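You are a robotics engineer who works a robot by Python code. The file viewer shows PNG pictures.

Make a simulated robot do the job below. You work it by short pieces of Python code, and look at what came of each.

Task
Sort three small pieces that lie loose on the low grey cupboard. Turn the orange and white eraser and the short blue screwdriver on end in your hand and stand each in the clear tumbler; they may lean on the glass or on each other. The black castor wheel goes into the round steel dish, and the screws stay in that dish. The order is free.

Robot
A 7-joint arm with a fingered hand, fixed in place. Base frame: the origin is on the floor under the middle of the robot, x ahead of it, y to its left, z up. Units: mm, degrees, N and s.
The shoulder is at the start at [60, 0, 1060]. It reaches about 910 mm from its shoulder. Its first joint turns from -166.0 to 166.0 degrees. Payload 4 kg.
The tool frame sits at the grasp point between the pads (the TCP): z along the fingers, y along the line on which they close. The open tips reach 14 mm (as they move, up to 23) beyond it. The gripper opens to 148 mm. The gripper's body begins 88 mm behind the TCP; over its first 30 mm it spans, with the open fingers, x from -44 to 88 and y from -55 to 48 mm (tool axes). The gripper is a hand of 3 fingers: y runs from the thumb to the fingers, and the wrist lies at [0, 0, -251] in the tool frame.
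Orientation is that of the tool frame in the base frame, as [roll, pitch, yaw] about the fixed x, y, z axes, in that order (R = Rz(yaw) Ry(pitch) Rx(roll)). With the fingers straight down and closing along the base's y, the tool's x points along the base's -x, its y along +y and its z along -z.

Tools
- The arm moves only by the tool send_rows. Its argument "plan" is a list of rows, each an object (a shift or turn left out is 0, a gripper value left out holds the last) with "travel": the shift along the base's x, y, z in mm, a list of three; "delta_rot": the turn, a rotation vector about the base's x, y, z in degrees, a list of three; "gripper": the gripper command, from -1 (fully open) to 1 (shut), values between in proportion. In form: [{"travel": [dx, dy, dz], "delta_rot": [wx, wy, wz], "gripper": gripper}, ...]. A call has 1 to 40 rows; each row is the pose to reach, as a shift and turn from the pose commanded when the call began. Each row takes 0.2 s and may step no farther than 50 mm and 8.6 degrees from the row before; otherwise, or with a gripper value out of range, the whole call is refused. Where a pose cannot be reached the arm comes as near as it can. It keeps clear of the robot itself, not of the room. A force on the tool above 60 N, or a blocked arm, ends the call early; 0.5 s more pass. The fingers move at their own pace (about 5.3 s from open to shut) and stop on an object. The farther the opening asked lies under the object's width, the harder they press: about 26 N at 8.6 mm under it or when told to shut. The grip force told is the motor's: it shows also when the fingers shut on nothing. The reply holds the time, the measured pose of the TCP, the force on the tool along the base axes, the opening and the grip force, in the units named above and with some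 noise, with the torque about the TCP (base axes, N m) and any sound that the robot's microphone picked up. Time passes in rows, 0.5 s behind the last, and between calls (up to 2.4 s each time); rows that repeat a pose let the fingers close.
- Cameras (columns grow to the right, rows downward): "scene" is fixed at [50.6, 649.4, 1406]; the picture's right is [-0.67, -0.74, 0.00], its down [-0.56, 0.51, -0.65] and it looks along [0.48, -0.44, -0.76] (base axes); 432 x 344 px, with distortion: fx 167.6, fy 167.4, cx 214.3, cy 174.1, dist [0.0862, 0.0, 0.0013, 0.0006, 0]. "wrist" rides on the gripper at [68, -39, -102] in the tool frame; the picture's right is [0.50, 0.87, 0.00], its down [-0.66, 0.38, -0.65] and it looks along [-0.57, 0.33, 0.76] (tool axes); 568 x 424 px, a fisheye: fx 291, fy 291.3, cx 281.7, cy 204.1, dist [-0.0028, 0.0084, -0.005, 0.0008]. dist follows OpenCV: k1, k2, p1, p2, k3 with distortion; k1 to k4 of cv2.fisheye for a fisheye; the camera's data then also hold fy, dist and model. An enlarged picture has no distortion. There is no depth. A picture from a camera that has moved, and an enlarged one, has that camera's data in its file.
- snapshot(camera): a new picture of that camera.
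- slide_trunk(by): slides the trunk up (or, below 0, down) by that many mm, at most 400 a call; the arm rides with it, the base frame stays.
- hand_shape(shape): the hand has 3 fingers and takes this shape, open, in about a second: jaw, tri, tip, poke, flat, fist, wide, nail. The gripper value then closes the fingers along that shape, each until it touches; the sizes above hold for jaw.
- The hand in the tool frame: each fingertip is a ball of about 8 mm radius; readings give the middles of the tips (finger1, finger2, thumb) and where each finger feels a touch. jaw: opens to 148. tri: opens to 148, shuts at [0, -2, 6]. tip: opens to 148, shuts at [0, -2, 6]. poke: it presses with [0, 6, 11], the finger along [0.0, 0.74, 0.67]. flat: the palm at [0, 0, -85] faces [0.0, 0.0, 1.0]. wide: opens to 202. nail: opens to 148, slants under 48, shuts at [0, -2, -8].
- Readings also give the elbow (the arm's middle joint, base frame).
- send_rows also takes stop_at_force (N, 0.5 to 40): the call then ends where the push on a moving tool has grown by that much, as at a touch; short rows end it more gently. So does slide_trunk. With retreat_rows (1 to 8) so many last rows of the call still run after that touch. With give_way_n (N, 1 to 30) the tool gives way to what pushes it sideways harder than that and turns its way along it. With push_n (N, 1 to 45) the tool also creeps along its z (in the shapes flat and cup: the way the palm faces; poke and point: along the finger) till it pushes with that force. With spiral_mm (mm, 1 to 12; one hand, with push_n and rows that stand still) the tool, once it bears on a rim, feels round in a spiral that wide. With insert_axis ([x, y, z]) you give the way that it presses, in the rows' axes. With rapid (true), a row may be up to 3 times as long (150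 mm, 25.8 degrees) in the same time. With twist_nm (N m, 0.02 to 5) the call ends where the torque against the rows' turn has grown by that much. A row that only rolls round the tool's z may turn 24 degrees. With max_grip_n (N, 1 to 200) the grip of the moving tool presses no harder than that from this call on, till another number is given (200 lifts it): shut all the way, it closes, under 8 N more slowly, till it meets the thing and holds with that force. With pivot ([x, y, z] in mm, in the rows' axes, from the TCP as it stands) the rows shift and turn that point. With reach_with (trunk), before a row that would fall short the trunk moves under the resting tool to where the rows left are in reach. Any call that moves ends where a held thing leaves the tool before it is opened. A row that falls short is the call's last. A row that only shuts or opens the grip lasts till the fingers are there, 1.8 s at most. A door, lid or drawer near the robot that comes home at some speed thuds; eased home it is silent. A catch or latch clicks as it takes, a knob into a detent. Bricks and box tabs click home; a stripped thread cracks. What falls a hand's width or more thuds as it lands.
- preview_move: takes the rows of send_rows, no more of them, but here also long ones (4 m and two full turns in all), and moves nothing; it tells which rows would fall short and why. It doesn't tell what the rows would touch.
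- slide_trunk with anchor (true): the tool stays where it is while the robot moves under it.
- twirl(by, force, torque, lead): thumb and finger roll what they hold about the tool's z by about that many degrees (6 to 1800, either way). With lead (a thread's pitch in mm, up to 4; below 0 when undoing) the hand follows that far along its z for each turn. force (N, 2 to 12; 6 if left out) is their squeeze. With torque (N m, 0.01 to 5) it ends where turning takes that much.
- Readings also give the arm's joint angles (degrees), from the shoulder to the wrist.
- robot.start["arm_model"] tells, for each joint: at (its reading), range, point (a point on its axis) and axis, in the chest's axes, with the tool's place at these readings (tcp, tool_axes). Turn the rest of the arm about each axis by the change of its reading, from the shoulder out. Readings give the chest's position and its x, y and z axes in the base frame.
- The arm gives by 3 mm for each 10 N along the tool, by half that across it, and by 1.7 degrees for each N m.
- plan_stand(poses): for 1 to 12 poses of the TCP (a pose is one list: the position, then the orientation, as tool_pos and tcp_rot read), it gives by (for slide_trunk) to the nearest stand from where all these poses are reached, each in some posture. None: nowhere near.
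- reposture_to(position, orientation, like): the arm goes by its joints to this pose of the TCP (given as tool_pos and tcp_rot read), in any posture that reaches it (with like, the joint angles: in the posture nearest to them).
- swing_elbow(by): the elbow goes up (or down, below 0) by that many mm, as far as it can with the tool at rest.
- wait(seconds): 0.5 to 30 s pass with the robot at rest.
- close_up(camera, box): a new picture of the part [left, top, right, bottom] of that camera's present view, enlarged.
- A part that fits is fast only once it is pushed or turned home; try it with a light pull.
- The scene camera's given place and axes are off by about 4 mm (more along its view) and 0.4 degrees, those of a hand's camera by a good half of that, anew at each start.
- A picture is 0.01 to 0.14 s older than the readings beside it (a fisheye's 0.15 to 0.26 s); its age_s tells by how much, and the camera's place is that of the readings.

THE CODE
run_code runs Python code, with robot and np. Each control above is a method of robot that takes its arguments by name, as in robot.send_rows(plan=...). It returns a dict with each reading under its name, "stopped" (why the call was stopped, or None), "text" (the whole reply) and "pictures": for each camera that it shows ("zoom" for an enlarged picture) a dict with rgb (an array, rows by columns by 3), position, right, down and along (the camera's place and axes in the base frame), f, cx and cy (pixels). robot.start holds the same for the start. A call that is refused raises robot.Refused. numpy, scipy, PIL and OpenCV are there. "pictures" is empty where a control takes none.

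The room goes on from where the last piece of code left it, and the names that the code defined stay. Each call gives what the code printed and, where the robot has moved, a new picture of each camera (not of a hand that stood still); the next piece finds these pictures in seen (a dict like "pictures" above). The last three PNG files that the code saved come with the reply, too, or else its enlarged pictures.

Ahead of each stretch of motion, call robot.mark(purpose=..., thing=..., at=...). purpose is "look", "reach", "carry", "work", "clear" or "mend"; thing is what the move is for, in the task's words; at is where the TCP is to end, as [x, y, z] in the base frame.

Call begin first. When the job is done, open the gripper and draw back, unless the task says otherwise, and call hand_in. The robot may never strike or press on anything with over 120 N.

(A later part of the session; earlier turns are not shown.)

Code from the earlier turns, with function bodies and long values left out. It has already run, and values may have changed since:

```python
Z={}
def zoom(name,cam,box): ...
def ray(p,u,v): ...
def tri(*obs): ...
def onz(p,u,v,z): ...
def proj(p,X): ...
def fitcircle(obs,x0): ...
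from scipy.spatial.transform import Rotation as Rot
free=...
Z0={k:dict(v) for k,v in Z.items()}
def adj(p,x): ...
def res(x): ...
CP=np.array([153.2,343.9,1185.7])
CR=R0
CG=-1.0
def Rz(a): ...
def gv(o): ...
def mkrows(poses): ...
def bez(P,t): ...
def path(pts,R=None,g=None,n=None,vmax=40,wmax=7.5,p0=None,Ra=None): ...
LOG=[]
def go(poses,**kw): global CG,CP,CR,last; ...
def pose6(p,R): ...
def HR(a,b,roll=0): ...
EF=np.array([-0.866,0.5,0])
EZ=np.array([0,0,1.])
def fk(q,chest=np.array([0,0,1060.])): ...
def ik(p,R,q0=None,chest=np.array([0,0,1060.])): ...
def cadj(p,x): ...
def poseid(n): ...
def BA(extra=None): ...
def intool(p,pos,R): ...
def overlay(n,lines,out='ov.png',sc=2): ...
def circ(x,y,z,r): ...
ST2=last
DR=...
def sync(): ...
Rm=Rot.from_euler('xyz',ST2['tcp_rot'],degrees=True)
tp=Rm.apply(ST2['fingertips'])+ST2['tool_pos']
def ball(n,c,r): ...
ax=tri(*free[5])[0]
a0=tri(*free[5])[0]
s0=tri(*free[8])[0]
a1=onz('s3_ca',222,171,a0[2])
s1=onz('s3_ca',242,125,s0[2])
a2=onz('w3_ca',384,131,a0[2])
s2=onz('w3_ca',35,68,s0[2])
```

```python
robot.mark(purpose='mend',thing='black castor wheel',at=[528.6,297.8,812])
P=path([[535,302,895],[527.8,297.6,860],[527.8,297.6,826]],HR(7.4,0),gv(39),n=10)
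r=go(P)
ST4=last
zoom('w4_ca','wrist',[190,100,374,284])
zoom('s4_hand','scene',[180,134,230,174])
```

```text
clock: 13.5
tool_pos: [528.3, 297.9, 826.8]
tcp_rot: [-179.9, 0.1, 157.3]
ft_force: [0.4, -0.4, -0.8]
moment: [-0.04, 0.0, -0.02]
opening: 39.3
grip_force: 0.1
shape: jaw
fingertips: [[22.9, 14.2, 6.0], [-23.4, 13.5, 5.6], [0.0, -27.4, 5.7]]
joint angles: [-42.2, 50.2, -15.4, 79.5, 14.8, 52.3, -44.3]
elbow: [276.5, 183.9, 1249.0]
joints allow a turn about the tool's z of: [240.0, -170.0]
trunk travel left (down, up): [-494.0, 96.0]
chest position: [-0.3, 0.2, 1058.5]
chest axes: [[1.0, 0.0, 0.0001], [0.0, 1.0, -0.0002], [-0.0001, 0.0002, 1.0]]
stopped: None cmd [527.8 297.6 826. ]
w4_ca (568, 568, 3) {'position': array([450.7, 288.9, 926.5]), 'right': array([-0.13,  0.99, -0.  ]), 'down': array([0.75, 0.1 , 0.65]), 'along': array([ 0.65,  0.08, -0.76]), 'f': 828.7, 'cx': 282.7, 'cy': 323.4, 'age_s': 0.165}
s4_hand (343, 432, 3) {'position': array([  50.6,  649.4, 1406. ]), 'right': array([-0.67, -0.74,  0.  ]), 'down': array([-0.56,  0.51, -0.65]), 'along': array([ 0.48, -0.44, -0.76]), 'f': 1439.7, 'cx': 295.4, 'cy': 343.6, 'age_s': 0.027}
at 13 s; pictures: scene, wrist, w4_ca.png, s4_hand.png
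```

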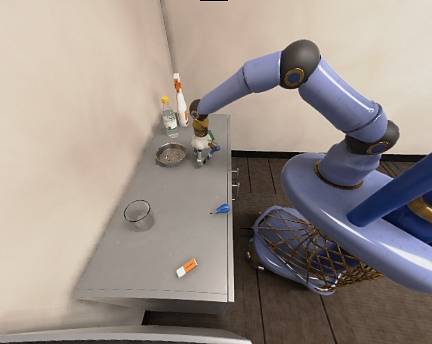

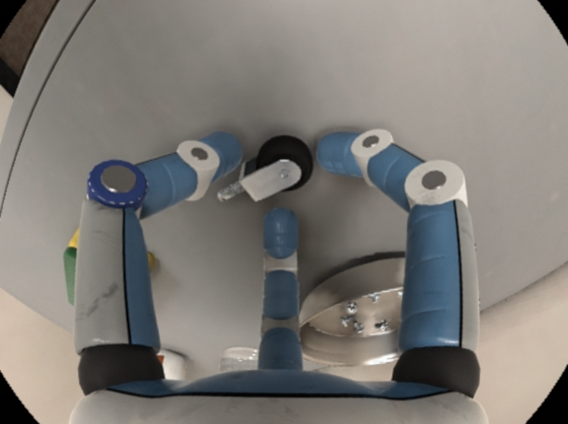

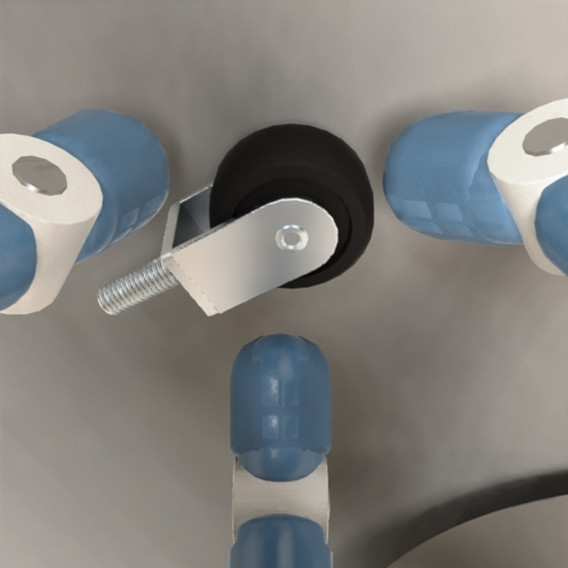

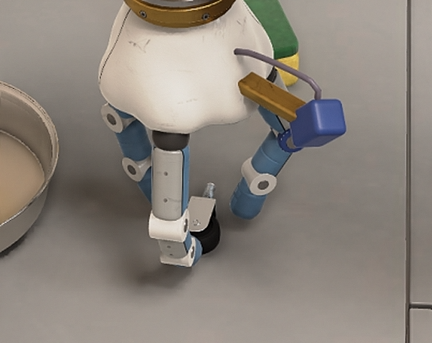

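```python
sync()
free.append([('w4_ca',292,238),('s3_ca',222,171)]);free.append([('w4_ca',209,315),('s3_ca',218,138)]);free.append([('w4_ca',161,259),('s3_ca',248,142)])
XB=BA()
for o in free[-3:]: print(tri(*o))
a1=tri(*free[-3])[0]
def camtcp(n):
    p=Z0[n];B=np.array([p['right'],p['down'],p['along']]).T
    Bt=np.array([[0.4985,0.8669,0],[-0.6548,0.3765,-0.6553],[-0.5681,0.3267,0.7553]]).T
    R=Rot.from_matrix(B@Bt.T);return p['position']-R.apply([67.6,-38.7,-101.6]),R
for n in('w_all','w1_ca','w2_ca','w4_ca'): print(n,camtcp(n)[0],camtcp(n)[1].as_euler('xyz',degrees=True))
d=a1[:2]-(np.array(ST4['tool_pos'])[:2]+camtcp('w4_ca')[0][:2])/2;print(d)
assert np.linalg.norm(d)<3
p0=CP.copy()
dz=[2,6,9,11,12,13,13.8,14.6,15.4,16.2,17,17.8,18.6]
P=[(p0+np.r_[d,0]*min(1,k/6)-[0,0,k],CR,CG) for k in dz]
r=go(P,stop_at_force=2)
zoom('w5_ca','wrist',[190,110,374,294])
```

```text
scene [ 0.28  0.66 -0.52  0.08  0.16  0.48] wrist [ 0.55  0.13 -0.16  0.05 -0.16 -0.02] top [798.05 796.98] 2.0538350027222685 rim [429.18 656.39 890.3   38.98] [1.56 1.48 1.86 0.22] cost 14.59420919638127 236
(array([526.21, 299.96, 818.01]), [0.0, 0.0])
(array([543.7 , 287.92, 818.53]), [0.1, 0.1])
(array([532.17, 279.44, 819.02]), [0.1, 0.1])
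w_all [ 153.73  343.88 1183.84] [-179.91   -0.08 -179.97]
w1_ca [517.98 259.55 870.53] [ 179.3     0.88 -165.64]
w2_ca [517.7  260.5  814.55] [ 179.45    0.82 -165.7 ]
w4_ca [527.93 298.43 824.84] [-179.87    0.02  157.41]
[-1.91  1.8 ]
clock: 15.7
tool_pos: [525.1, 300.0, 814.1]
tcp_rot: [-179.9, 0.1, 157.4]
ft_force: [-0.5, -0.1, -0.1]
moment: [-0.01, 0.01, -0.04]
opening: 39.9
grip_force: 0.2
shape: jaw
fingertips: [[22.7, 14.3, 5.1], [-23.4, 13.5, 5.6], [0.0, -27.4, 5.7]]
touch: [-, -, [1.0, -29.9, 15.1]]
joint angles: [-42.2, 51.3, -15.0, 79.8, 14.9, 50.9, -44.2]
elbow: [275.3, 185.7, 1242.4]
joints allow a turn about the tool's z of: [240.0, -170.0]
trunk travel left (down, up): [-494.0, 96.0]
chest position: [-0.1, 0.1, 1058.5]
chest axes: [[1.0, 0.0, 0.0], [0.0, 1.0, -0.0001], [0.0, 0.0001, 1.0]]
stopped in row 8: the force on the tool changed by as much as was asked; the commanded pose now lies on the row's line, as far along as the tool got
stopped: stopped in row 8: the force on the tool changed by as much as was asked; the commanded pose now lies on the row's line, as far along as the tool got cmd [525.1 300.  814.1]
w5_ca (568, 568, 3) {'position': array([448.1, 290.5, 916.2]), 'right': array([-0.13,  0.99, -0.  ]), 'down': array([0.75, 0.1 , 0.65]), 'along': array([ 0.65,  0.08, -0.76]), 'f': 835.8, 'cx': 282.8, 'cy': 290.7, 'age_s': 0.176}
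at 16 s; pictures: scene, wrist, w5_ca.png
```

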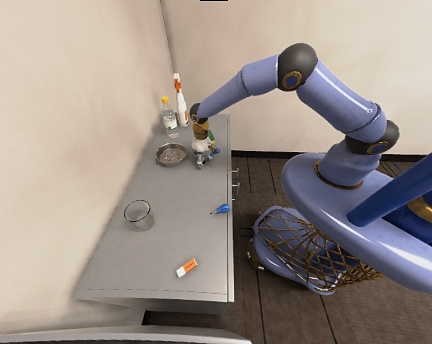

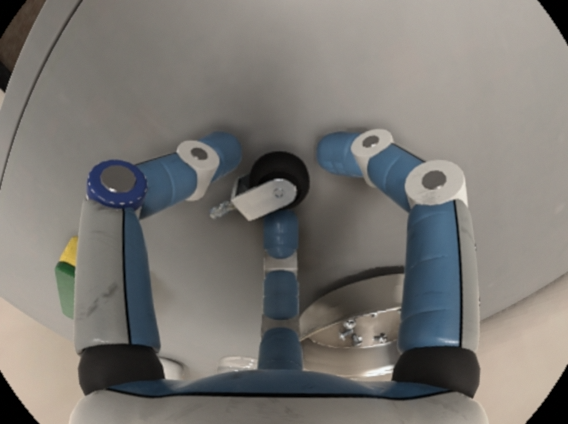

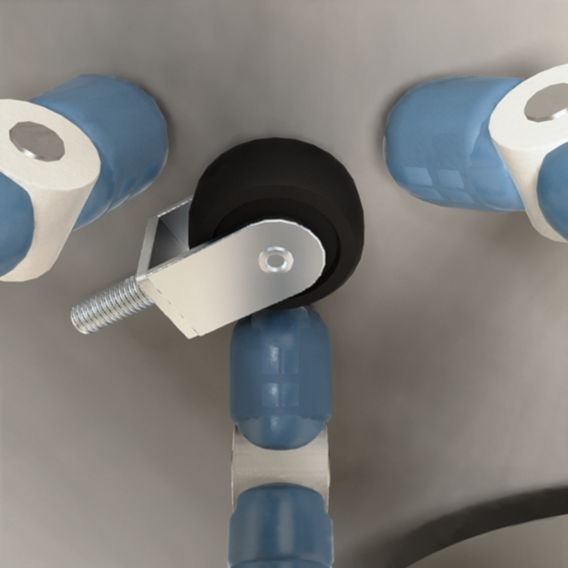

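```python
p1=CP+[1.6,-0.5,0.3]
r=go([(p1,CR,1.0)]*3,max_grip_n=4)
zoom('w5b_ca','wrist',[190,110,374,294])
```

```text
clock: 16.7
tool_pos: [527.0, 297.3, 814.5]
tcp_rot: [-179.9, 0.1, 157.4]
ft_force: [0.4, 0.2, 1.6]
mean force: [-0.18, -0.22, 1.56]
moment: [-0.03, -0.03, -0.04]
opening: 23.1
grip_force: 4.2
shape: jaw
fingertips: [[18.2, 11.3, 6.6], [-19.0, 10.7, 6.4], [0.0, -19.5, 6.1]]
touch: [[12.9, 6.4, 6.7], [-14.5, 9.8, 10.6], [0.4, -14.6, 9.1]]
joint angles: [-42.0, 51.3, -15.0, 79.6, 14.8, 51.1, -44.3]
elbow: [279.6, 184.5, 1241.5]
joints allow a turn about the tool's z of: [240.0, -170.0]
trunk travel left (down, up): [-494.0, 96.0]
chest position: [-0.3, 0.1, 1058.5]
chest axes: [[1.0, 0.0, 0.0001], [0.0, 1.0, 0.0], [-0.0001, 0.0, 1.0]]
stopped: None cmd [526.7 299.5 814.4]
w5b_ca (568, 568, 3) {'position': array([448.9, 289.1, 915.7]), 'right': array([-0.13,  0.99, -0.  ]), 'down': array([0.75, 0.1 , 0.65]), 'along': array([ 0.65,  0.08, -0.76]), 'f': 835.8, 'cx': 282.8, 'cy': 290.7, 'age_s': 0.18}
at 17 s; pictures: scene, wrist, w5b_ca.png
```

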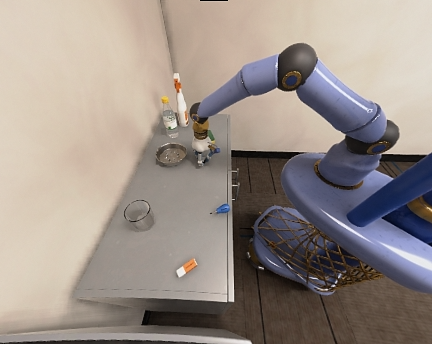

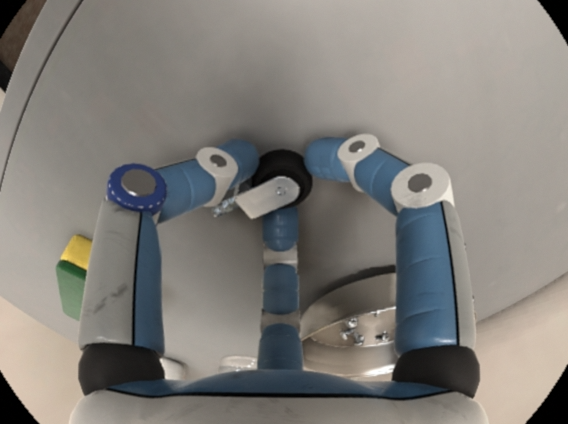

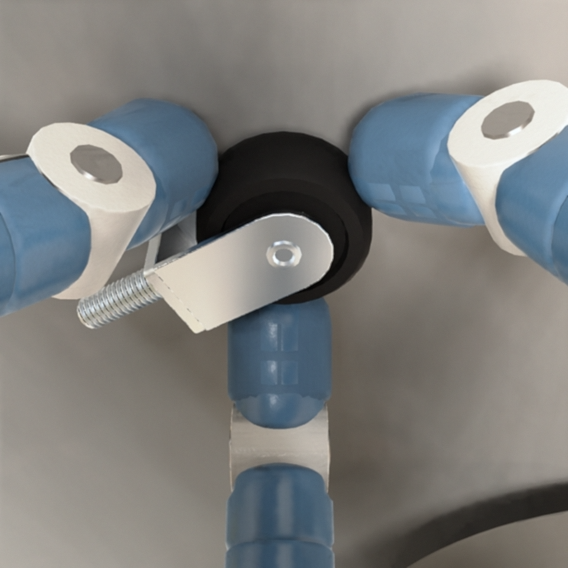

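```python
robot.mark(purpose='carry',thing='black castor wheel',at=[651,394,832])
p0=CP.copy()
r=go([(p0+[0,0,k],CR,1.0) for k in (2,6,11,15,17)])
zoom('w6_ca','wrist',[190,110,374,294])
zoom('s6_hand','scene',[180,134,230,174])
```

```text
clock: 18.2
tool_pos: [526.9, 298.6, 832.3]
tcp_rot: [-179.9, 0.1, 157.4]
ft_force: [0.1, -0.4, 0.2]
moment: [0.02, 0.01, -0.01]
opening: 24.3
grip_force: 4.3
shape: jaw
fingertips: [[16.5, 10.5, 6.1], [-18.4, 9.5, 4.5], [0.0, -19.5, 6.1]]
touch: [[11.6, 7.4, 5.4], [-12.6, 8.1, 5.3], [0.4, -13.1, 5.8]]
joint angles: [-42.1, 49.6, -15.2, 79.5, 14.4, 52.8, -44.0]
elbow: [271.7, 179.9, 1250.3]
joints allow a turn about the tool's z of: [240.0, -170.0]
trunk travel left (down, up): [-494.0, 96.0]
chest position: [-0.1, 0.2, 1058.5]
chest axes: [[1.0, 0.0, -0.0001], [0.0, 1.0, -0.0002], [0.0001, 0.0002, 1.0]]
stopped: None cmd [526.7 299.5 831.4]
w6_ca (568, 568, 3) {'position': array([449.9, 288.7, 932.1]), 'right': array([-0.13,  0.99, -0.  ]), 'down': array([0.75, 0.1 , 0.66]), 'along': array([ 0.65,  0.08, -0.76]), 'f': 835.8, 'cx': 282.8, 'cy': 290.7, 'age_s': 0.176}
s6_hand (343, 432, 3) {'position': array([  50.6,  649.4, 1406. ]), 'right': array([-0.67, -0.74,  0.  ]), 'down': array([-0.56,  0.51, -0.65]), 'along': array([ 0.48, -0.44, -0.76]), 'f': 1439.7, 'cx': 295.4, 'cy': 343.6, 'age_s': 0.038}
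at 18 s; pictures: scene, wrist, w6_ca.png, s6_hand.png
```

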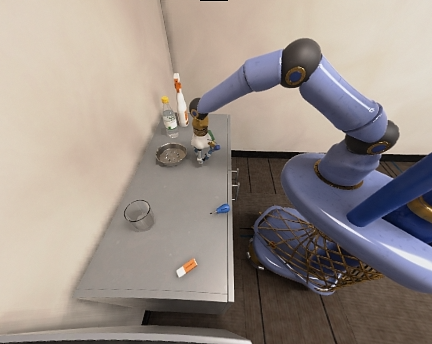

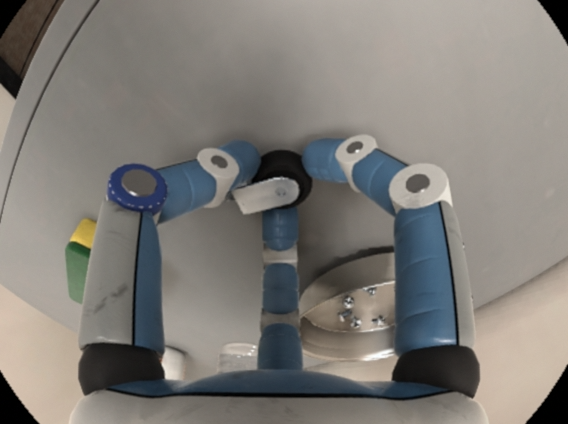

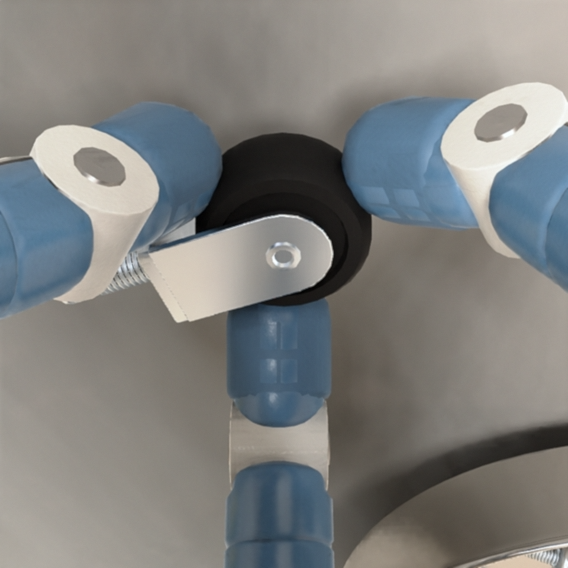

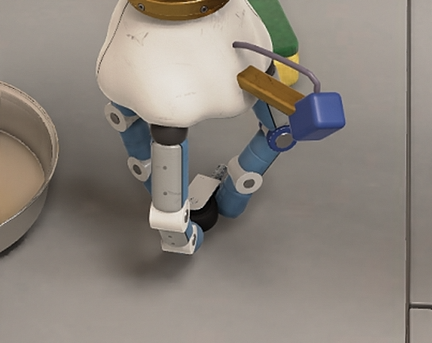

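```python
def tilt(az,b): return Rot.from_rotvec(np.radians(b)*np.array([np.sin(np.radians(az)),-np.cos(np.radians(az)),0]))
P=path([[531,303,858],[562,325,866]],tilt(34,4)*HR(12,0),1.0,n=6)
r=go(P)
zoom('w7_ca','wrist',[190,110,374,294])
```

```text
clock: 20.0
tool_pos: [562.0, 322.1, 866.3]
tcp_rot: [176.6, 2.5, 161.9]
ft_force: [0.0, 0.6, 0.1]
moment: [-0.05, 0.02, 0.04]
opening: 24.2
grip_force: 4.4
shape: jaw
fingertips: [[16.5, 10.5, 6.1], [-18.4, 9.5, 4.5], [0.0, -19.5, 6.1]]
touch: [[11.9, 6.6, 6.7], [-12.5, 8.2, 5.3], [-0.3, -12.7, 6.2]]
joint angles: [-40.5, 50.7, -13.9, 70.2, 13.2, 56.4, -46.9]
elbow: [282.1, 179.1, 1248.3]
joints allow a turn about the tool's z of: [240.0, -160.0]
trunk travel left (down, up): [-494.0, 96.0]
chest position: [-0.0, 0.2, 1058.5]
chest axes: [[1.0, 0.0, -0.0002], [0.0, 1.0, -0.0002], [0.0002, 0.0002, 1.0]]
stopped: None cmd [562. 325. 866.]
w7_ca (568, 568, 3) {'position': array([481.8, 302.7, 961.6]), 'right': array([-0.21,  0.98,  0.03]), 'down': array([0.7 , 0.13, 0.7 ]), 'along': array([ 0.68,  0.17, -0.71]), 'f': 835.8, 'cx': 282.8, 'cy': 290.7, 'age_s': 0.159}
at 20 s; pictures: scene, wrist, w7_ca.png
```

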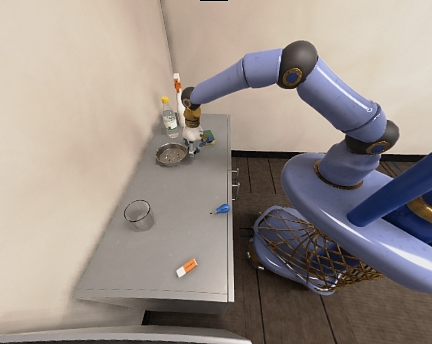

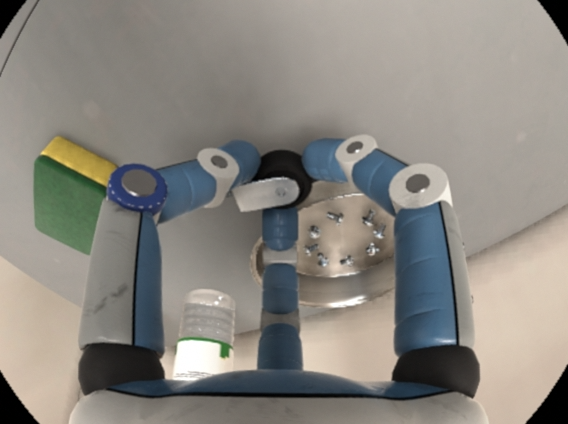

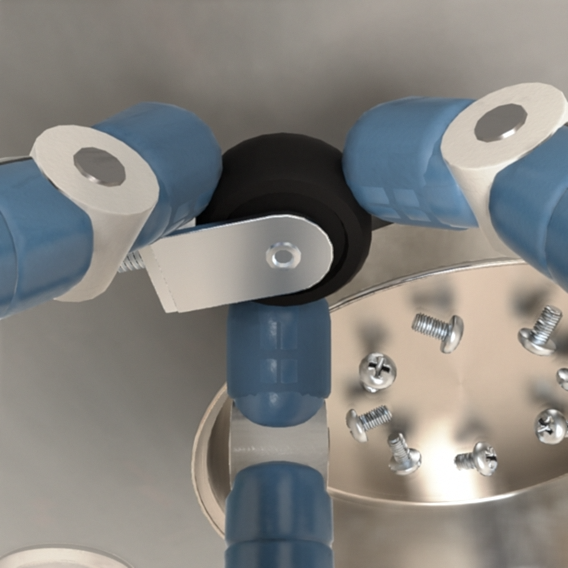

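```python
sync()
free[6].append(('w7_ca',378,371));free[7].append(('w7_ca',486,460))
XB=BA(lambda x:[(x[12]-799)/0.7])
for o in free[6:8]: print(tri(*o))
D=fitcircle(DR+[('w7_ca',[(330,309),(400,275),(500,259),(194,450),(215,395),(215,525)])],[640,380,830,60]);print('dish',D)
DB=fitcircle([('w_di',[(141,215),(150,260),(190,305),(260,339),(340,350),(410,337),(455,305),(469,275)]),('s_di',[(133,195),(145,162),(180,135),(230,123),(280,131),(308,155)]),('w7_ca',[(330,494),(400,503),(480,498),(560,479)])],[640,380,810,55]);print(DB)
```

```text
scene [ 0.94  0.34 -0.29  0.11  0.12  0.55] wrist [-0.07  1.32  0.43  0.03 -0.14 -0.07] top [798.96 797.81] 0.6614866109631687 rim [430.05 656.82 891.07  38.96] [1.5  1.33 0.94 0.22] cost 17.539807913386195 267
(array([647.77, 366.96, 816.3 ]), [0.4, 0.2, 0.3])
(array([678.59, 410.23, 818.98]), [0.3, 0.0, 0.3])
dish (array([654.  , 395.16, 840.77,  74.96]), array([-0.1, -0. , -0.2, -0.3, -0.4, -0.5, -1.2, -0.2,  1.6,  1.4,  0. ,
        0.3, -1.1, -0.8, -0.1,  0.5, -0.4, -0.6, -0.3, -0.8,  0.1,  0.2,
       -0.4, -0.3, -0.6, -0.5,  0.1,  1.9,  0.7,  0.6,  1.2,  0.4]))
(array([654.57, 394.38, 812.12,  63.18]), array([-0.2,  0.1,  0.3, -0. , -0.3,  0. ,  0.3,  0.4, -0.4, -0.3, -0.2,
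       -0.8, -0.4, -0.1,  2.5, -0.1, -1.2,  0.5]))
at 20 s; pictures: none, as the robot has not moved
```

```python
Rd=tilt(34,13.5)*HR(32,0)
P=path([[600,355,880],[655,397,880],[653.8,396.5,832.6]],Rd,1.0,n=13)
# finish the turn early, so that the arm stays in reach
w=(Rd*CR.inv()).as_rotvec()
P=[(p,Rot.from_rotvec(w*min(1,(1-np.cos(np.pi*min(1,(i+1)/10)))/2))*CR,g) for i,(p,R,g) in enumerate(P)]
print(np.array([p for p,_,_ in P]))
t=robot.preview_move(plan=mkrows(P))['text'];print(t);assert 'every row' in t
r=go(P)
zoom('w8_ca','wrist',[170,90,394,314])
zoom('s8_di','scene',[141,125,201,173])
```

```text
[[563.67 326.32 866.6 ]
 [568.68 330.26 868.26]
 [577.   336.78 870.55]
 [588.26 345.57 872.78]
 [601.64 355.96 874.06]
 [615.77 366.9  873.51]
 [629.01 377.14 870.47]
 [639.86 385.54 864.8 ]
 [647.45 391.43 857.01]
 [651.73 394.78 848.3 ]
 [653.47 396.18 840.28]
 [653.82 396.5  834.64]
 [653.8  396.5  832.6 ]]
every row is in reach
fingertips at the last pose, as now bent (base frame): [[638.0, 406.0, 826.0], [672.0, 406.0, 833.0], [656.0, 377.0, 825.0]]
clock: 22.9
tool_pos: [655.5, 395.3, 833.3]
tcp_rot: [172.6, 11.6, -178.7]
ft_force: [0.4, 0.7, -0.5]
moment: [-0.02, -0.02, -0.02]
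opening: 24.2
grip_force: 3.8
shape: jaw
fingertips: [[16.5, 10.5, 6.1], [-18.4, 9.5, 4.5], [0.0, -19.5, 6.1]]
touch: [[12.6, 6.7, 6.0], [-12.3, 7.8, 5.5], [0.5, -12.7, 6.4]]
joint angles: [-35.9, 72.8, -8.7, 32.2, 9.5, 61.6, -61.3]
elbow: [330.4, 189.3, 1122.0]
joints allow a turn about the tool's z of: [240.0, -120.0]
trunk travel left (down, up): [-494.0, 96.0]
chest position: [-0.0, 0.3, 1058.5]
chest axes: [[1.0, 0.0, -0.0002], [0.0, 1.0, -0.0003], [0.0002, 0.0003, 1.0]]
stopped: None cmd [653.8 396.5 832.6]
w8_ca (568, 568, 3) {'position': array([569.7, 341.9, 912.2]), 'right': array([-0.53,  0.85,  0.01]), 'down': array([0.5 , 0.3 , 0.81]), 'along': array([ 0.69,  0.44, -0.58]), 'f': 662.1, 'cx': 282.9, 'cy': 289.7, 'age_s': 0.16}
s8_di (343, 432, 3) {'position': array([  50.6,  649.4, 1406. ]), 'right': array([-0.67, -0.74,  0.  ]), 'down': array([-0.56,  0.51, -0.65]), 'along': array([ 0.48, -0.44, -0.76]), 'f': 1204.6, 'cx': 522.9, 'cy': 351.1, 'age_s': 0.022}
at 23 s; pictures: scene, wrist, w8_ca.png, s8_di.png
```

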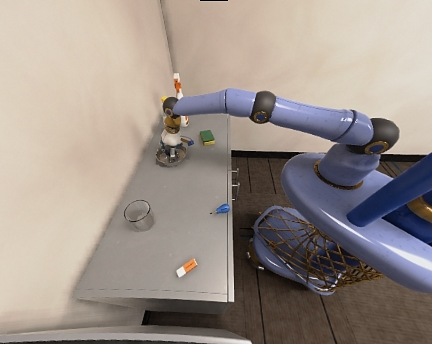

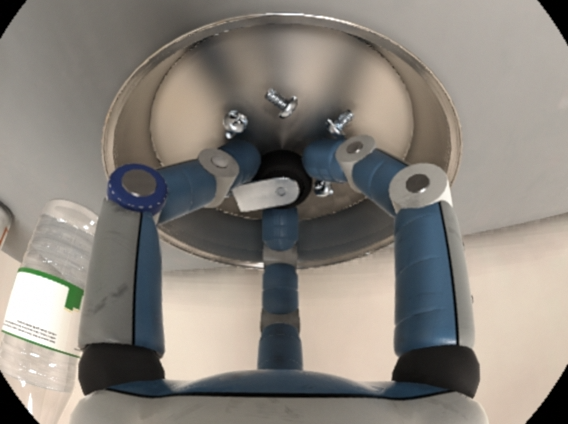

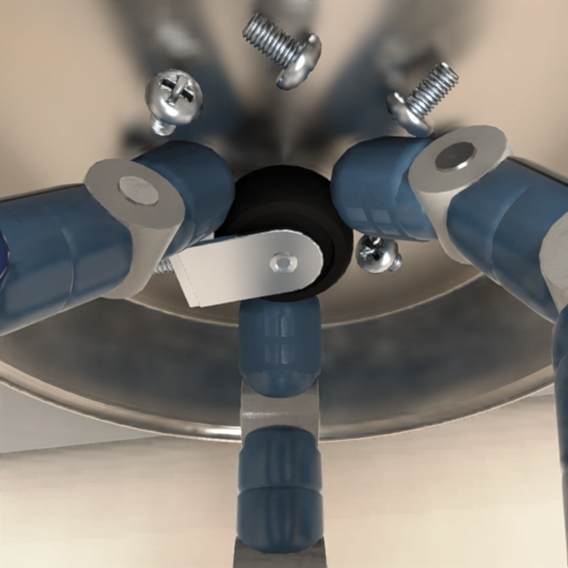

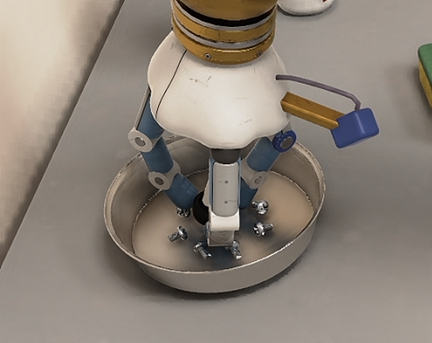

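```python
robot.mark(purpose='clear',thing='black castor wheel',at=[630,400,885])
p0=CP+[0,0,-1.2]
P=[(p0,CR,1.0),(p0,CR,gv(36)),(p0,CR,gv(36))]
P+=path([p0+[-6,-4,40],[630,400,886]],tilt(40,17)*HR(38,0),gv(36),n=6,p0=p0)
r=go(P)
zoom('w9_di','wrist',[150,40,414,304])
zoom('s9_di','scene',[141,128,201,176])
```

```text
clock: 25.9
tool_pos: [630.2, 397.5, 886.4]
tcp_rot: [170.8, 14.2, -173.3]
ft_force: [0.1, 0.0, 0.1]
moment: [0.01, -0.03, 0.02]
opening: 35.0
grip_force: 0.1
shape: jaw
fingertips: [[22.4, 12.0, 6.3], [-23.4, 13.0, 6.5], [-0.2, -26.4, 7.1]]
joint angles: [-37.1, 58.7, -6.5, 51.4, 8.9, 53.3, -67.7]
elbow: [307.9, 180.8, 1202.7]
joints allow a turn about the tool's z of: [260.0, -120.0]
trunk travel left (down, up): [-494.0, 96.0]
chest position: [-0.1, 0.1, 1058.5]
chest axes: [[1.0, 0.0, -0.0001], [0.0, 1.0, -0.0001], [0.0001, 0.0001, 1.0]]
stopped: None cmd [630. 400. 886.]
w9_di (568, 568, 3) {'position': array([548.7, 333.9, 960.3]), 'right': array([-0.62,  0.79,  0.01]), 'down': array([0.43, 0.32, 0.85]), 'along': array([ 0.66,  0.53, -0.53]), 'f': 513.0, 'cx': 283.1, 'cy': 361.2, 'age_s': 0.164}
s9_di (343, 432, 3) {'position': array([  50.6,  649.4, 1406. ]), 'right': array([-0.67, -0.74,  0.  ]), 'down': array([-0.56,  0.51, -0.65]), 'along': array([ 0.48, -0.44, -0.76]), 'f': 1204.6, 'cx': 523.1, 'cy': 329.5, 'age_s': 0.026}
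at 26 s; pictures: scene, wrist, w9_di.png, s9_di.png
```

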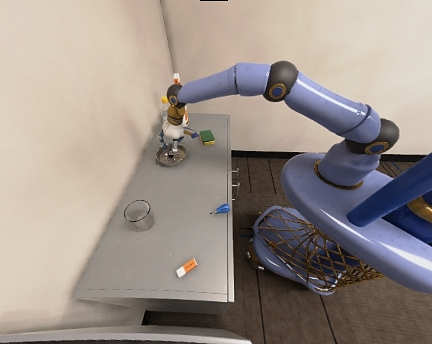

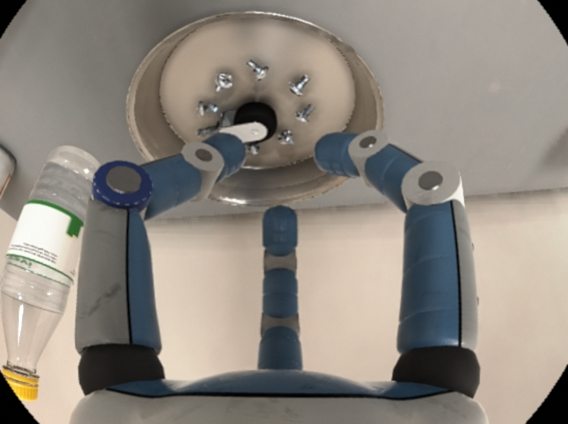

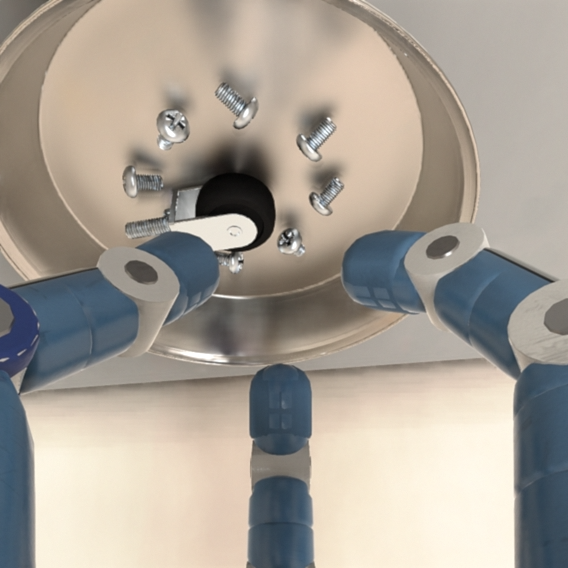

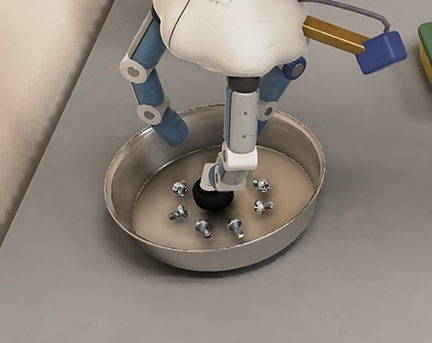

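```python
e=[tri(*free[i])[0] for i in (1,2,3,4)];print(np.array(e))
ew=[tri(*o)[0] for o in [(('w_er',299,390),('s_er',124,195)),(('w_er',360,340),('s_er',151,253))]]
eo=(e[2]+e[3])/2;eu=((ew[0]+ew[1])/2-eo)*[1,1,0];print(np.linalg.norm(eu));eu/=np.linalg.norm(eu);ea=np.degrees(np.arctan2(eu[1],eu[0]));print(eo,ea)
TOP=799.0
PE=-10.9*EF+6.7*EZ
pin=eo+eu*5;pin[2]=TOP+8.6
Re=HR(ea,36);ge=pin-Re.apply(PE);print(pin,ge)
P=path([[520,420,925],ge+[30,-25,95],ge+[0,0,20]],Re,gv(35),n=20)
t=robot.preview_move(plan=mkrows(P))['text'];print(len(P),t);assert 'every row' in t
robot.mark(purpose='reach',thing='orange and white eraser',at=[float(a) for a in ge])
r=go(P);ST10=last
zoom('w10_er','wrist',[190,90,374,274])
zoom('s10_er','scene',[150,235,230,299])
```

```text
[[212.47 637.85 812.18]
 [191.37 641.   811.39]
 [207.05 600.53 810.62]
 [185.4  603.78 811.27]]
59.61320938625003
[196.22 602.16 810.95] 81.27979308763706
[196.98 607.1  807.6 ] [197.72 611.92 819.43]
25 every row is in reach
fingertips at the last pose, as now bent (base frame): [[175.0, 607.0, 828.0], [202.0, 635.0, 851.0], [219.0, 600.0, 828.0]]
clock: 31.2
tool_pos: [196.9, 610.3, 839.1]
tcp_rot: [160.0, 30.3, -134.1]
ft_force: [-0.1, -0.7, -0.2]
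moment: [0.0, 0.0, 0.0]
opening: 35.0
grip_force: 0.1
shape: jaw
fingertips: [[23.1, 13.6, 5.0], [-23.4, 13.0, 6.5], [-0.2, -26.4, 7.1]]
joint angles: [-71.4, 43.2, 6.0, 100.2, 3.3, 1.1, -70.1]
elbow: [137.3, 246.9, 1280.6]
joints allow a turn about the tool's z of: [320.0, -270.0]
trunk travel left (down, up): [-494.0, 96.0]
chest position: [-0.1, 0.2, 1058.3]
chest axes: [[1.0, 0.0, -0.0001], [0.0, 1.0, -0.0001], [0.0001, 0.0001, 1.0]]
stopped: None cmd [197.72 611.92 839.43]
w10_er (568, 568, 3) {'position': array([180.9, 488.4, 875.2]), 'right': array([-0.99,  0.15,  0.  ]), 'down': array([0.04, 0.23, 0.97]), 'along': array([ 0.14,  0.96, -0.23]), 'f': 820.8, 'cx': 282.9, 'cy': 355.9, 'age_s': 0.183}
s10_er (343, 432, 3) {'position': array([  50.6,  649.4, 1406. ]), 'right': array([-0.67, -0.74,  0.  ]), 'down': array([-0.56,  0.51, -0.65]), 'along': array([ 0.48, -0.44, -0.76]), 'f': 923.8, 'cx': 346.4, 'cy': -321.7, 'age_s': 0.045}
at 31 s; pictures: scene, wrist, w10_er.png, s10_er.png
```

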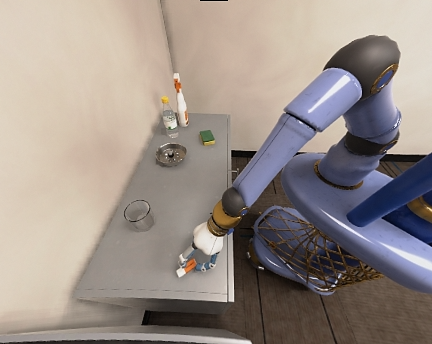

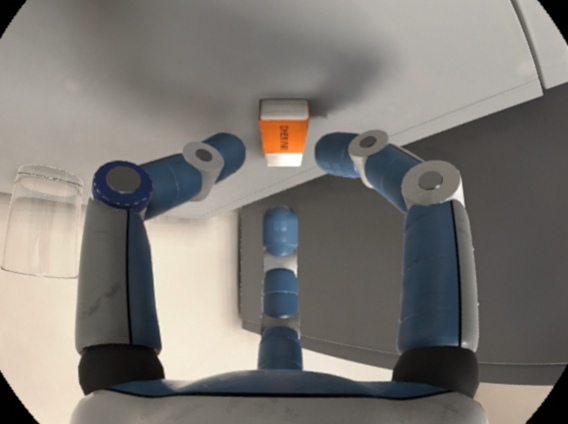

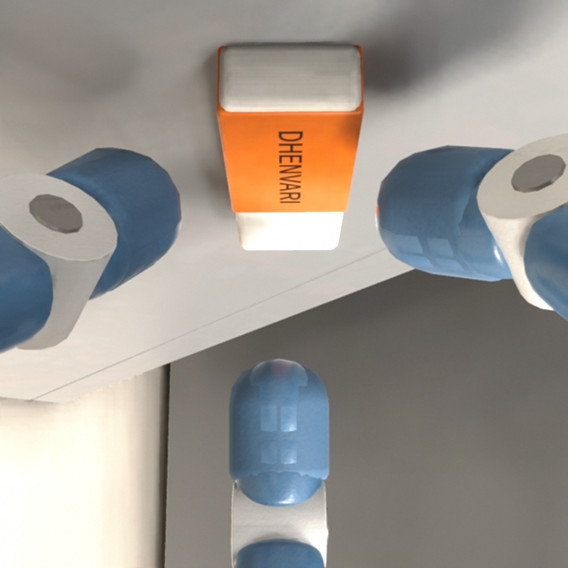

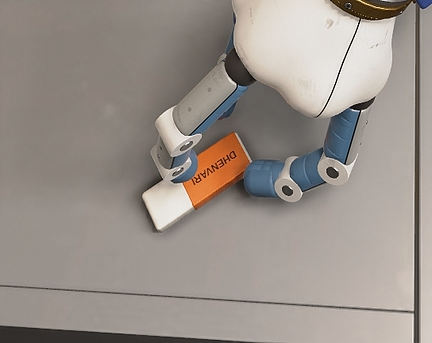

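```python
zoom('w10_tu','wrist',[0,150,110,290])
sync()
free[1].append(('w10_er',234,212));free[2].append(('w10_er',344,212));free[3].append(('w10_er',219,112));free[4].append(('w10_er',362,112))
XB=BA(lambda x:[(x[12]-799)/0.7])
for o in free[1:5]: print(tri(*o))
f1=tri(('w10_er',437,212),('s10_er',261,178));f2=tri(('w10_er',279,408),('s10_er',181,165));print('f1',f1,'f2',f2)
print('th',onz('w10_er',122,207,f1[0][2]))
Rm=Rot.from_euler('xyz',ST10['tcp_rot'],degrees=True);tp=Rm.apply(ST10['fingertips'])+ST10['tool_pos'];print(tp, camtcp('w10_er')[0])
print('bottom edge',onz('w10_er',222,44,799.2),onz('w10_er',360,44,799.2))
e=[tri(*free[i])[0] for i in (1,2,3,4)];eo=(e[2]+e[3])/2;print(eo)
```

```text
w10_tu (568, 568, 3) {'position': array([180.9, 488.4, 875.2]), 'right': array([-0.99,  0.15,  0.  ]), 'down': array([0.04, 0.23, 0.97]), 'along': array([ 0.14,  0.96, -0.23]), 'f': 665.3, 'cx': 1013.9, 'cy': 223.6, 'age_s': 0.183}
scene [ 1.32  0.47 -0.47  0.12  0.11  0.54] wrist [ 0.1   1.53  0.79  0.02 -0.15 -0.06] top [798.97 797.86] 0.6392867507256056 rim [430.41 656.96 891.09  38.95] [1.23 1.22 0.92 0.21] cost 18.356436656100847 297
(array([213.09, 638.17, 811.58]), [0.3, 0.2, 0.2])
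(array([191.72, 641.16, 811.58]), [0.3, 0.1, 0.1])
(array([207.44, 600.68, 811.09]), [0.2, 0.1, 0.2])
(array([185.85, 604.  , 811.29]), [0.0, 0.0, 0.0])
f1 (array([174.59, 605.23, 827.74]), [0.7, 0.7]) f2 (array([203.34, 635.35, 851.36]), [0.4, 0.4])
th [220.84 596.55 827.74]
[[172.63 606.08 827.4 ]
 [201.17 635.46 849.47]
 [218.6  600.54 825.64]] [199.12 609.65 838.36]
bottom edge [207.35 601.12 799.2 ] [185.91 604.48 799.2 ]
[196.65 602.34 811.19]
at 31 s; pictures: w10_tu.png
```

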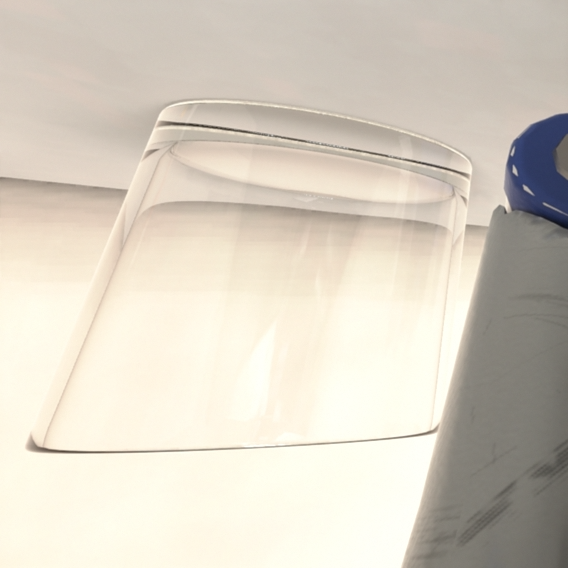

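```python
en_=np.array([eu[1],-eu[0],0]);d=-1.5*en_+4.8*eu
p0=CP.copy()
dz=[2,6,10,14,16.5,18,19,19.7,20.3,20.9,21.5,22.1,22.7]
P=[(p0+d*min(1,k/10)-[0,0,k],CR,gv(35) if k<10 else gv(29)) for k in dz]
Rkeep=CR
r=go(P,stop_at_force=1.5)
if r['stopped']: CR=Rkeep;CP=np.r_[(p0+d)[:2],CP[2]]
ST11=last
zoom('w11_er','wrist',[210,110,354,254])
zoom('s11_er','scene',[162,245,222,293])
```

```text
clock: 33.4
tool_pos: [198.2, 616.1, 822.1]
tcp_rot: [160.0, 30.3, -134.1]
ft_force: [0.4, 0.3, 1.5]
moment: [0.0, -0.07, -0.02]
opening: 28.7
grip_force: 0.0
shape: jaw
fingertips: [[19.2, 11.3, 5.9], [-19.4, 11.0, 6.0], [0.1, -21.7, 6.1]]
touch: [-, -, [4.2, -23.5, 14.0]]
joint angles: [-71.8, 46.0, 5.9, 98.7, 3.0, -0.3, -69.9]
elbow: [140.9, 253.3, 1268.5]
joints allow a turn about the tool's z of: [360.0, -200.0]
trunk travel left (down, up): [-494.0, 96.0]
chest position: [-0.2, 0.2, 1058.3]
chest axes: [[1.0, 0.0, 0.0], [0.0, 1.0, -0.0001], [0.0, 0.0001, 1.0]]
stopped in row 8: the force on the tool changed by as much as was asked; the commanded pose now lies on the row's line, as far along as the tool got
stopped: stopped in row 8: the force on the tool changed by as much as was asked; the commanded pose now lies on the row's line, as far along as the tool got cmd [198.2 616.1 822.1]
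w11_er (568, 568, 3) {'position': array([179.9, 493.9, 856.4]), 'right': array([-0.99,  0.15,  0.  ]), 'down': array([0.04, 0.23, 0.97]), 'along': array([ 0.14,  0.96, -0.23]), 'f': 1083.8, 'cx': 282.6, 'cy': 373.4, 'age_s': 0.182}
s11_er (343, 432, 3) {'position': array([  50.6,  649.4, 1406. ]), 'right': array([-0.67, -0.74,  0.  ]), 'down': array([-0.56,  0.51, -0.65]), 'along': array([ 0.48, -0.44, -0.76]), 'f': 1234.1, 'cx': 376.1, 'cy': -504.1, 'age_s': 0.044}
at 33 s; pictures: scene, wrist, w11_er.png, s11_er.png
```

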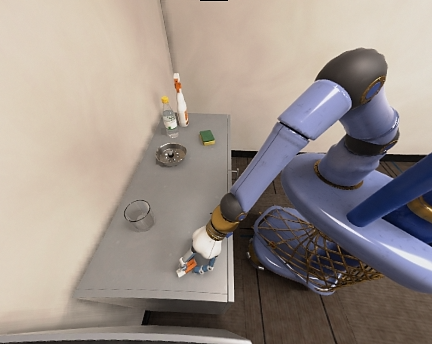

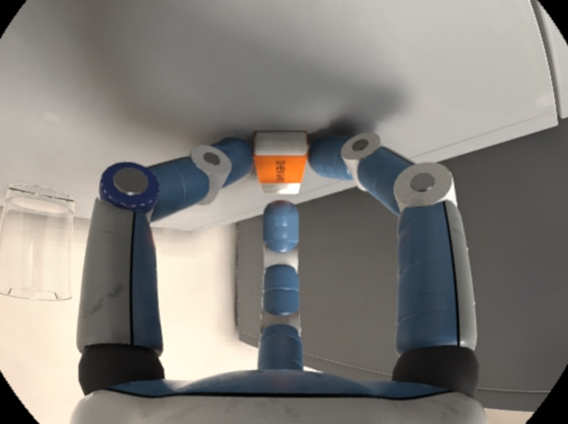

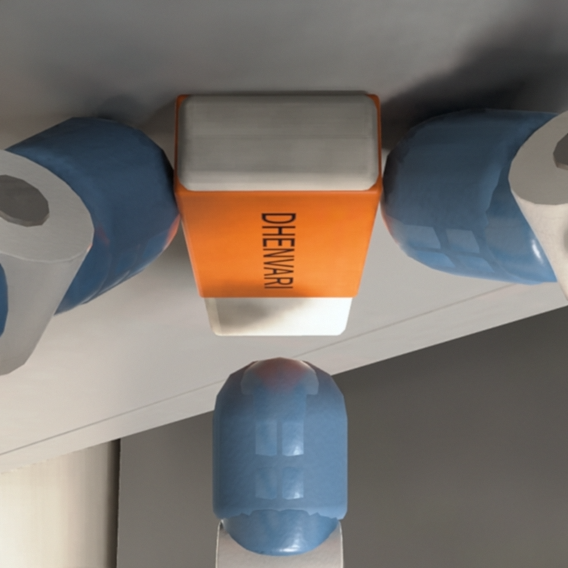

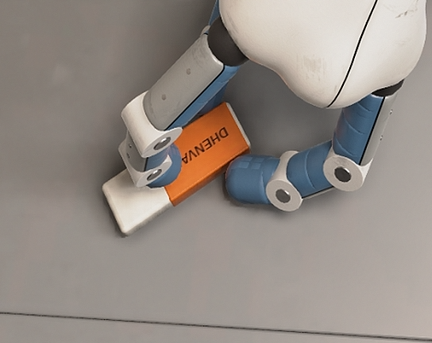

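```python
p1=CP-eu*1.0+[0,0,-0.2]
r=go([(p1,CR,1.0)]*3,max_grip_n=2)
zoom('w12_er','wrist',[210,110,354,254])
zoom('s12_er','scene',[162,245,222,293])
```

```text
clock: 34.5
tool_pos: [198.1, 614.2, 821.2]
tcp_rot: [160.0, 30.3, -134.1]
ft_force: [0.3, 0.9, 0.9]
mean force: [-0.04, 0.5, 0.93]
moment: [0.02, 0.0, 0.01]
opening: 20.8
grip_force: 0.1
shape: jaw
fingertips: [[17.9, 11.0, 6.1], [-10.2, 6.5, 6.3], [0.3, -21.3, 6.1]]
touch: [[14.0, 5.1, 5.3], -, [3.9, -19.4, 11.0]]
joint angles: [-71.7, 45.9, 5.9, 99.0, 3.0, -0.4, -69.9]
elbow: [140.9, 253.3, 1268.5]
joints allow a turn about the tool's z of: [360.0, -200.0]
trunk travel left (down, up): [-494.0, 96.0]
chest position: [-0.2, 0.2, 1058.3]
chest axes: [[1.0, 0.0001, 0.0], [-0.0001, 1.0, -0.0002], [0.0, 0.0002, 1.0]]
stopped: None cmd [196.81 615.91 821.9 ]
w12_er (568, 568, 3) {'position': array([179.8, 492.1, 856.9]), 'right': array([-0.99,  0.15,  0.  ]), 'down': array([0.04, 0.23, 0.97]), 'along': array([ 0.15,  0.96, -0.23]), 'f': 1083.8, 'cx': 282.6, 'cy': 373.4, 'age_s': 0.179}
s12_er (343, 432, 3) {'position': array([  50.6,  649.4, 1406. ]), 'right': array([-0.67, -0.74,  0.  ]), 'down': array([-0.56,  0.51, -0.65]), 'along': array([ 0.48, -0.44, -0.76]), 'f': 1234.1, 'cx': 376.1, 'cy': -504.1, 'age_s': 0.041}
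at 34 s; pictures: scene, wrist, w12_er.png, s12_er.png
```

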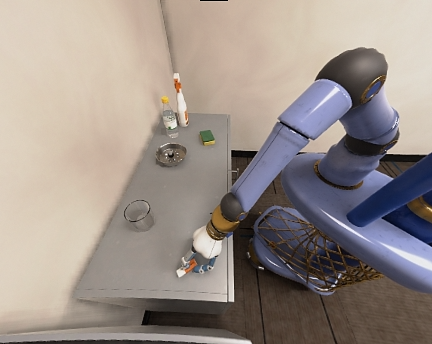

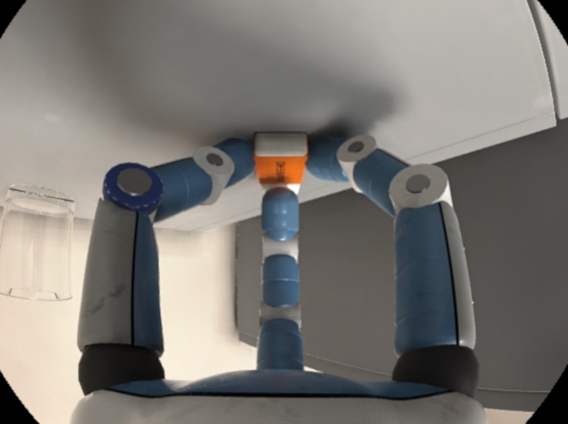

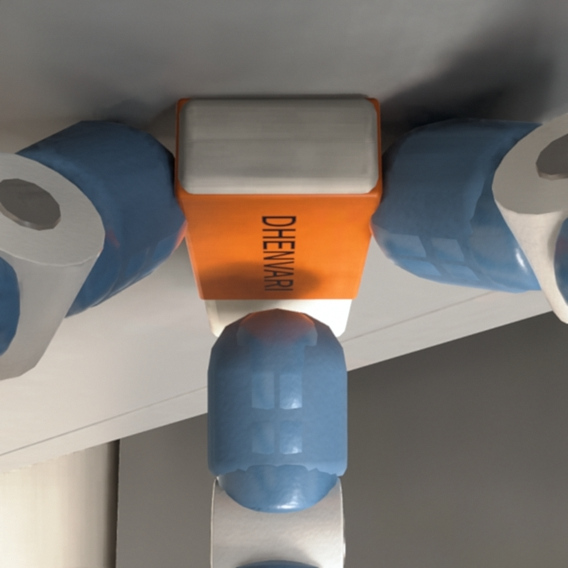

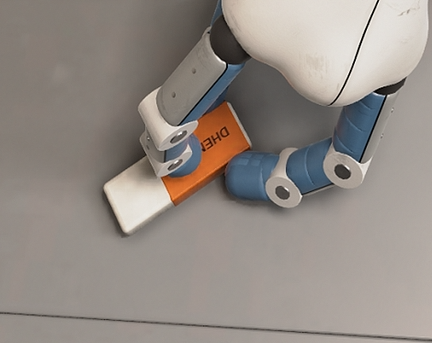

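```python
r=go([(CP,CR,1.0)]*2)
zoom('w13_er','wrist',[210,110,354,254])
zoom('s13_er','scene',[162,245,222,293])
```

```text
clock: 35.3
tool_pos: [198.2, 614.2, 820.9]
tcp_rot: [160.0, 30.3, -134.1]
ft_force: [0.2, 0.0, -0.7]
mean force: [-0.05, -0.03, 0.52]
moment: [-0.02, 0.01, -0.01]
opening: 19.2
grip_force: 1.6
shape: jaw
fingertips: [[16.8, 10.8, 5.9], [-4.9, 1.8, 3.7], [-0.2, -20.7, 6.3]]
touch: [[13.9, 5.4, 6.4], [-0.8, 6.0, 12.9], [3.2, -14.1, 5.7]]
joint angles: [-71.7, 46.0, 6.0, 99.0, 3.0, -0.4, -69.9]
elbow: [141.0, 254.9, 1267.9]
joints allow a turn about the tool's z of: [360.0, -200.0]
trunk travel left (down, up): [-494.0, 96.0]
chest position: [-0.2, 0.2, 1058.3]
chest axes: [[1.0, 0.0, 0.0], [0.0, 1.0, -0.0002], [0.0, 0.0002, 1.0]]
stopped: None cmd [196.81 615.91 821.9 ]
w13_er (568, 568, 3) {'position': array([179.9, 492.1, 856.6]), 'right': array([-0.99,  0.15,  0.  ]), 'down': array([0.04, 0.23, 0.97]), 'along': array([ 0.15,  0.96, -0.23]), 'f': 1083.8, 'cx': 282.6, 'cy': 373.4, 'age_s': 0.165}
s13_er (343, 432, 3) {'position': array([  50.6,  649.4, 1406. ]), 'right': array([-0.67, -0.74,  0.  ]), 'down': array([-0.56,  0.51, -0.65]), 'along': array([ 0.48, -0.44, -0.76]), 'f': 1234.1, 'cx': 376.1, 'cy': -504.1, 'age_s': 0.027}
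at 35 s; pictures: scene, wrist, w13_er.png, s13_er.png
```

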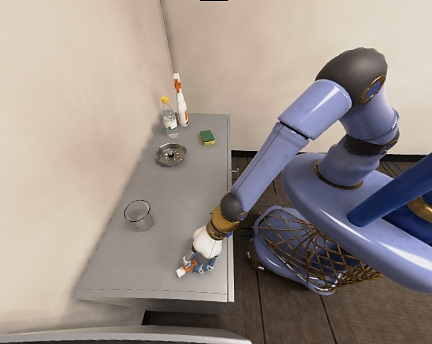

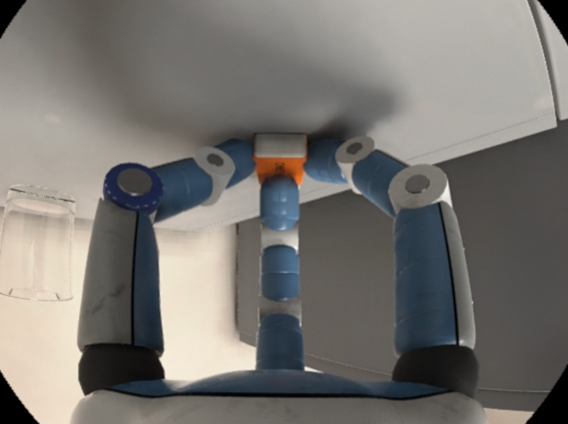

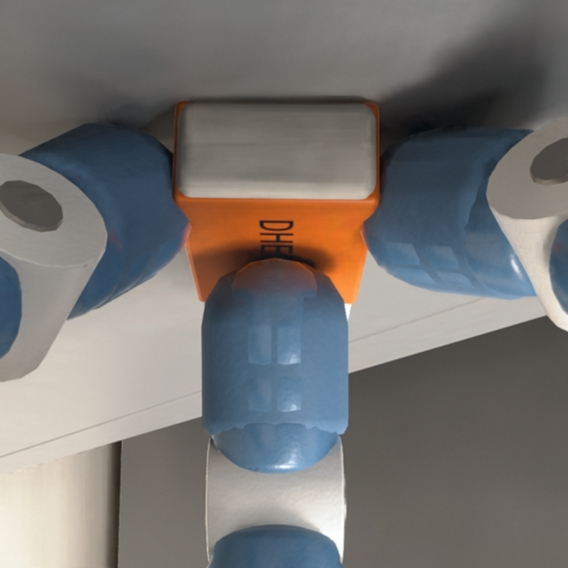

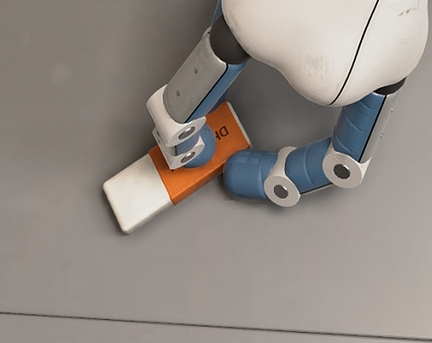

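```python
robot.mark(purpose='work',thing='orange and white eraser',at=[float(a) for a in CP+eu*40+[0,0,60]])
pe0=CP.copy();L=52.
def arc(a): 
    a=np.radians(a);return pe0+eu*L*(1-np.cos(a))+np.array([0,0,L*np.sin(a)])
r=go([(arc(a),CR,1.0) for a in (2,7,14,22,30,36,40)])
zoom('w14_er','wrist',[190,70,374,254])
zoom('s14_er','scene',[157,245,217,293])
```

```text
clock: 37.2
tool_pos: [197.8, 626.7, 856.8]
tcp_rot: [160.0, 30.3, -134.1]
ft_force: [0.3, -0.1, 0.3]
moment: [0.02, -0.02, -0.03]
opening: 18.4
grip_force: 1.8
shape: jaw
fingertips: [[17.0, 10.4, 5.9], [-4.9, 1.8, 3.7], [-0.2, -20.7, 6.3]]
touch: [[14.3, 4.4, 6.0], -, [2.5, -15.1, 6.2]]
joint angles: [-72.6, 43.3, 5.2, 96.0, 2.9, 5.2, -69.0]
elbow: [132.3, 245.7, 1278.7]
joints allow a turn about the tool's z of: [300.0, -170.0]
trunk travel left (down, up): [-494.0, 96.0]
chest position: [-0.1, 0.2, 1058.3]
chest axes: [[1.0, 0.0, -0.0001], [0.0, 1.0, -0.0002], [0.0001, 0.0002, 1.0]]
stopped: None cmd [198.66 627.93 855.32]
w14_er (568, 568, 3) {'position': array([181.6, 505.9, 891.1]), 'right': array([-0.99,  0.15,  0.  ]), 'down': array([0.04, 0.23, 0.97]), 'along': array([ 0.14,  0.96, -0.23]), 'f': 802.6, 'cx': 282.7, 'cy': 418.6, 'age_s': 0.189}
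s14_er (343, 432, 3) {'position': array([  50.6,  649.4, 1406. ]), 'right': array([-0.67, -0.74,  0.  ]), 'down': array([-0.56,  0.51, -0.65]), 'along': array([ 0.48, -0.44, -0.76]), 'f': 1235.6, 'cx': 412.6, 'cy': -504.8, 'age_s': 0.051}
at 37 s; pictures: scene, wrist, w14_er.png, s14_er.png
```

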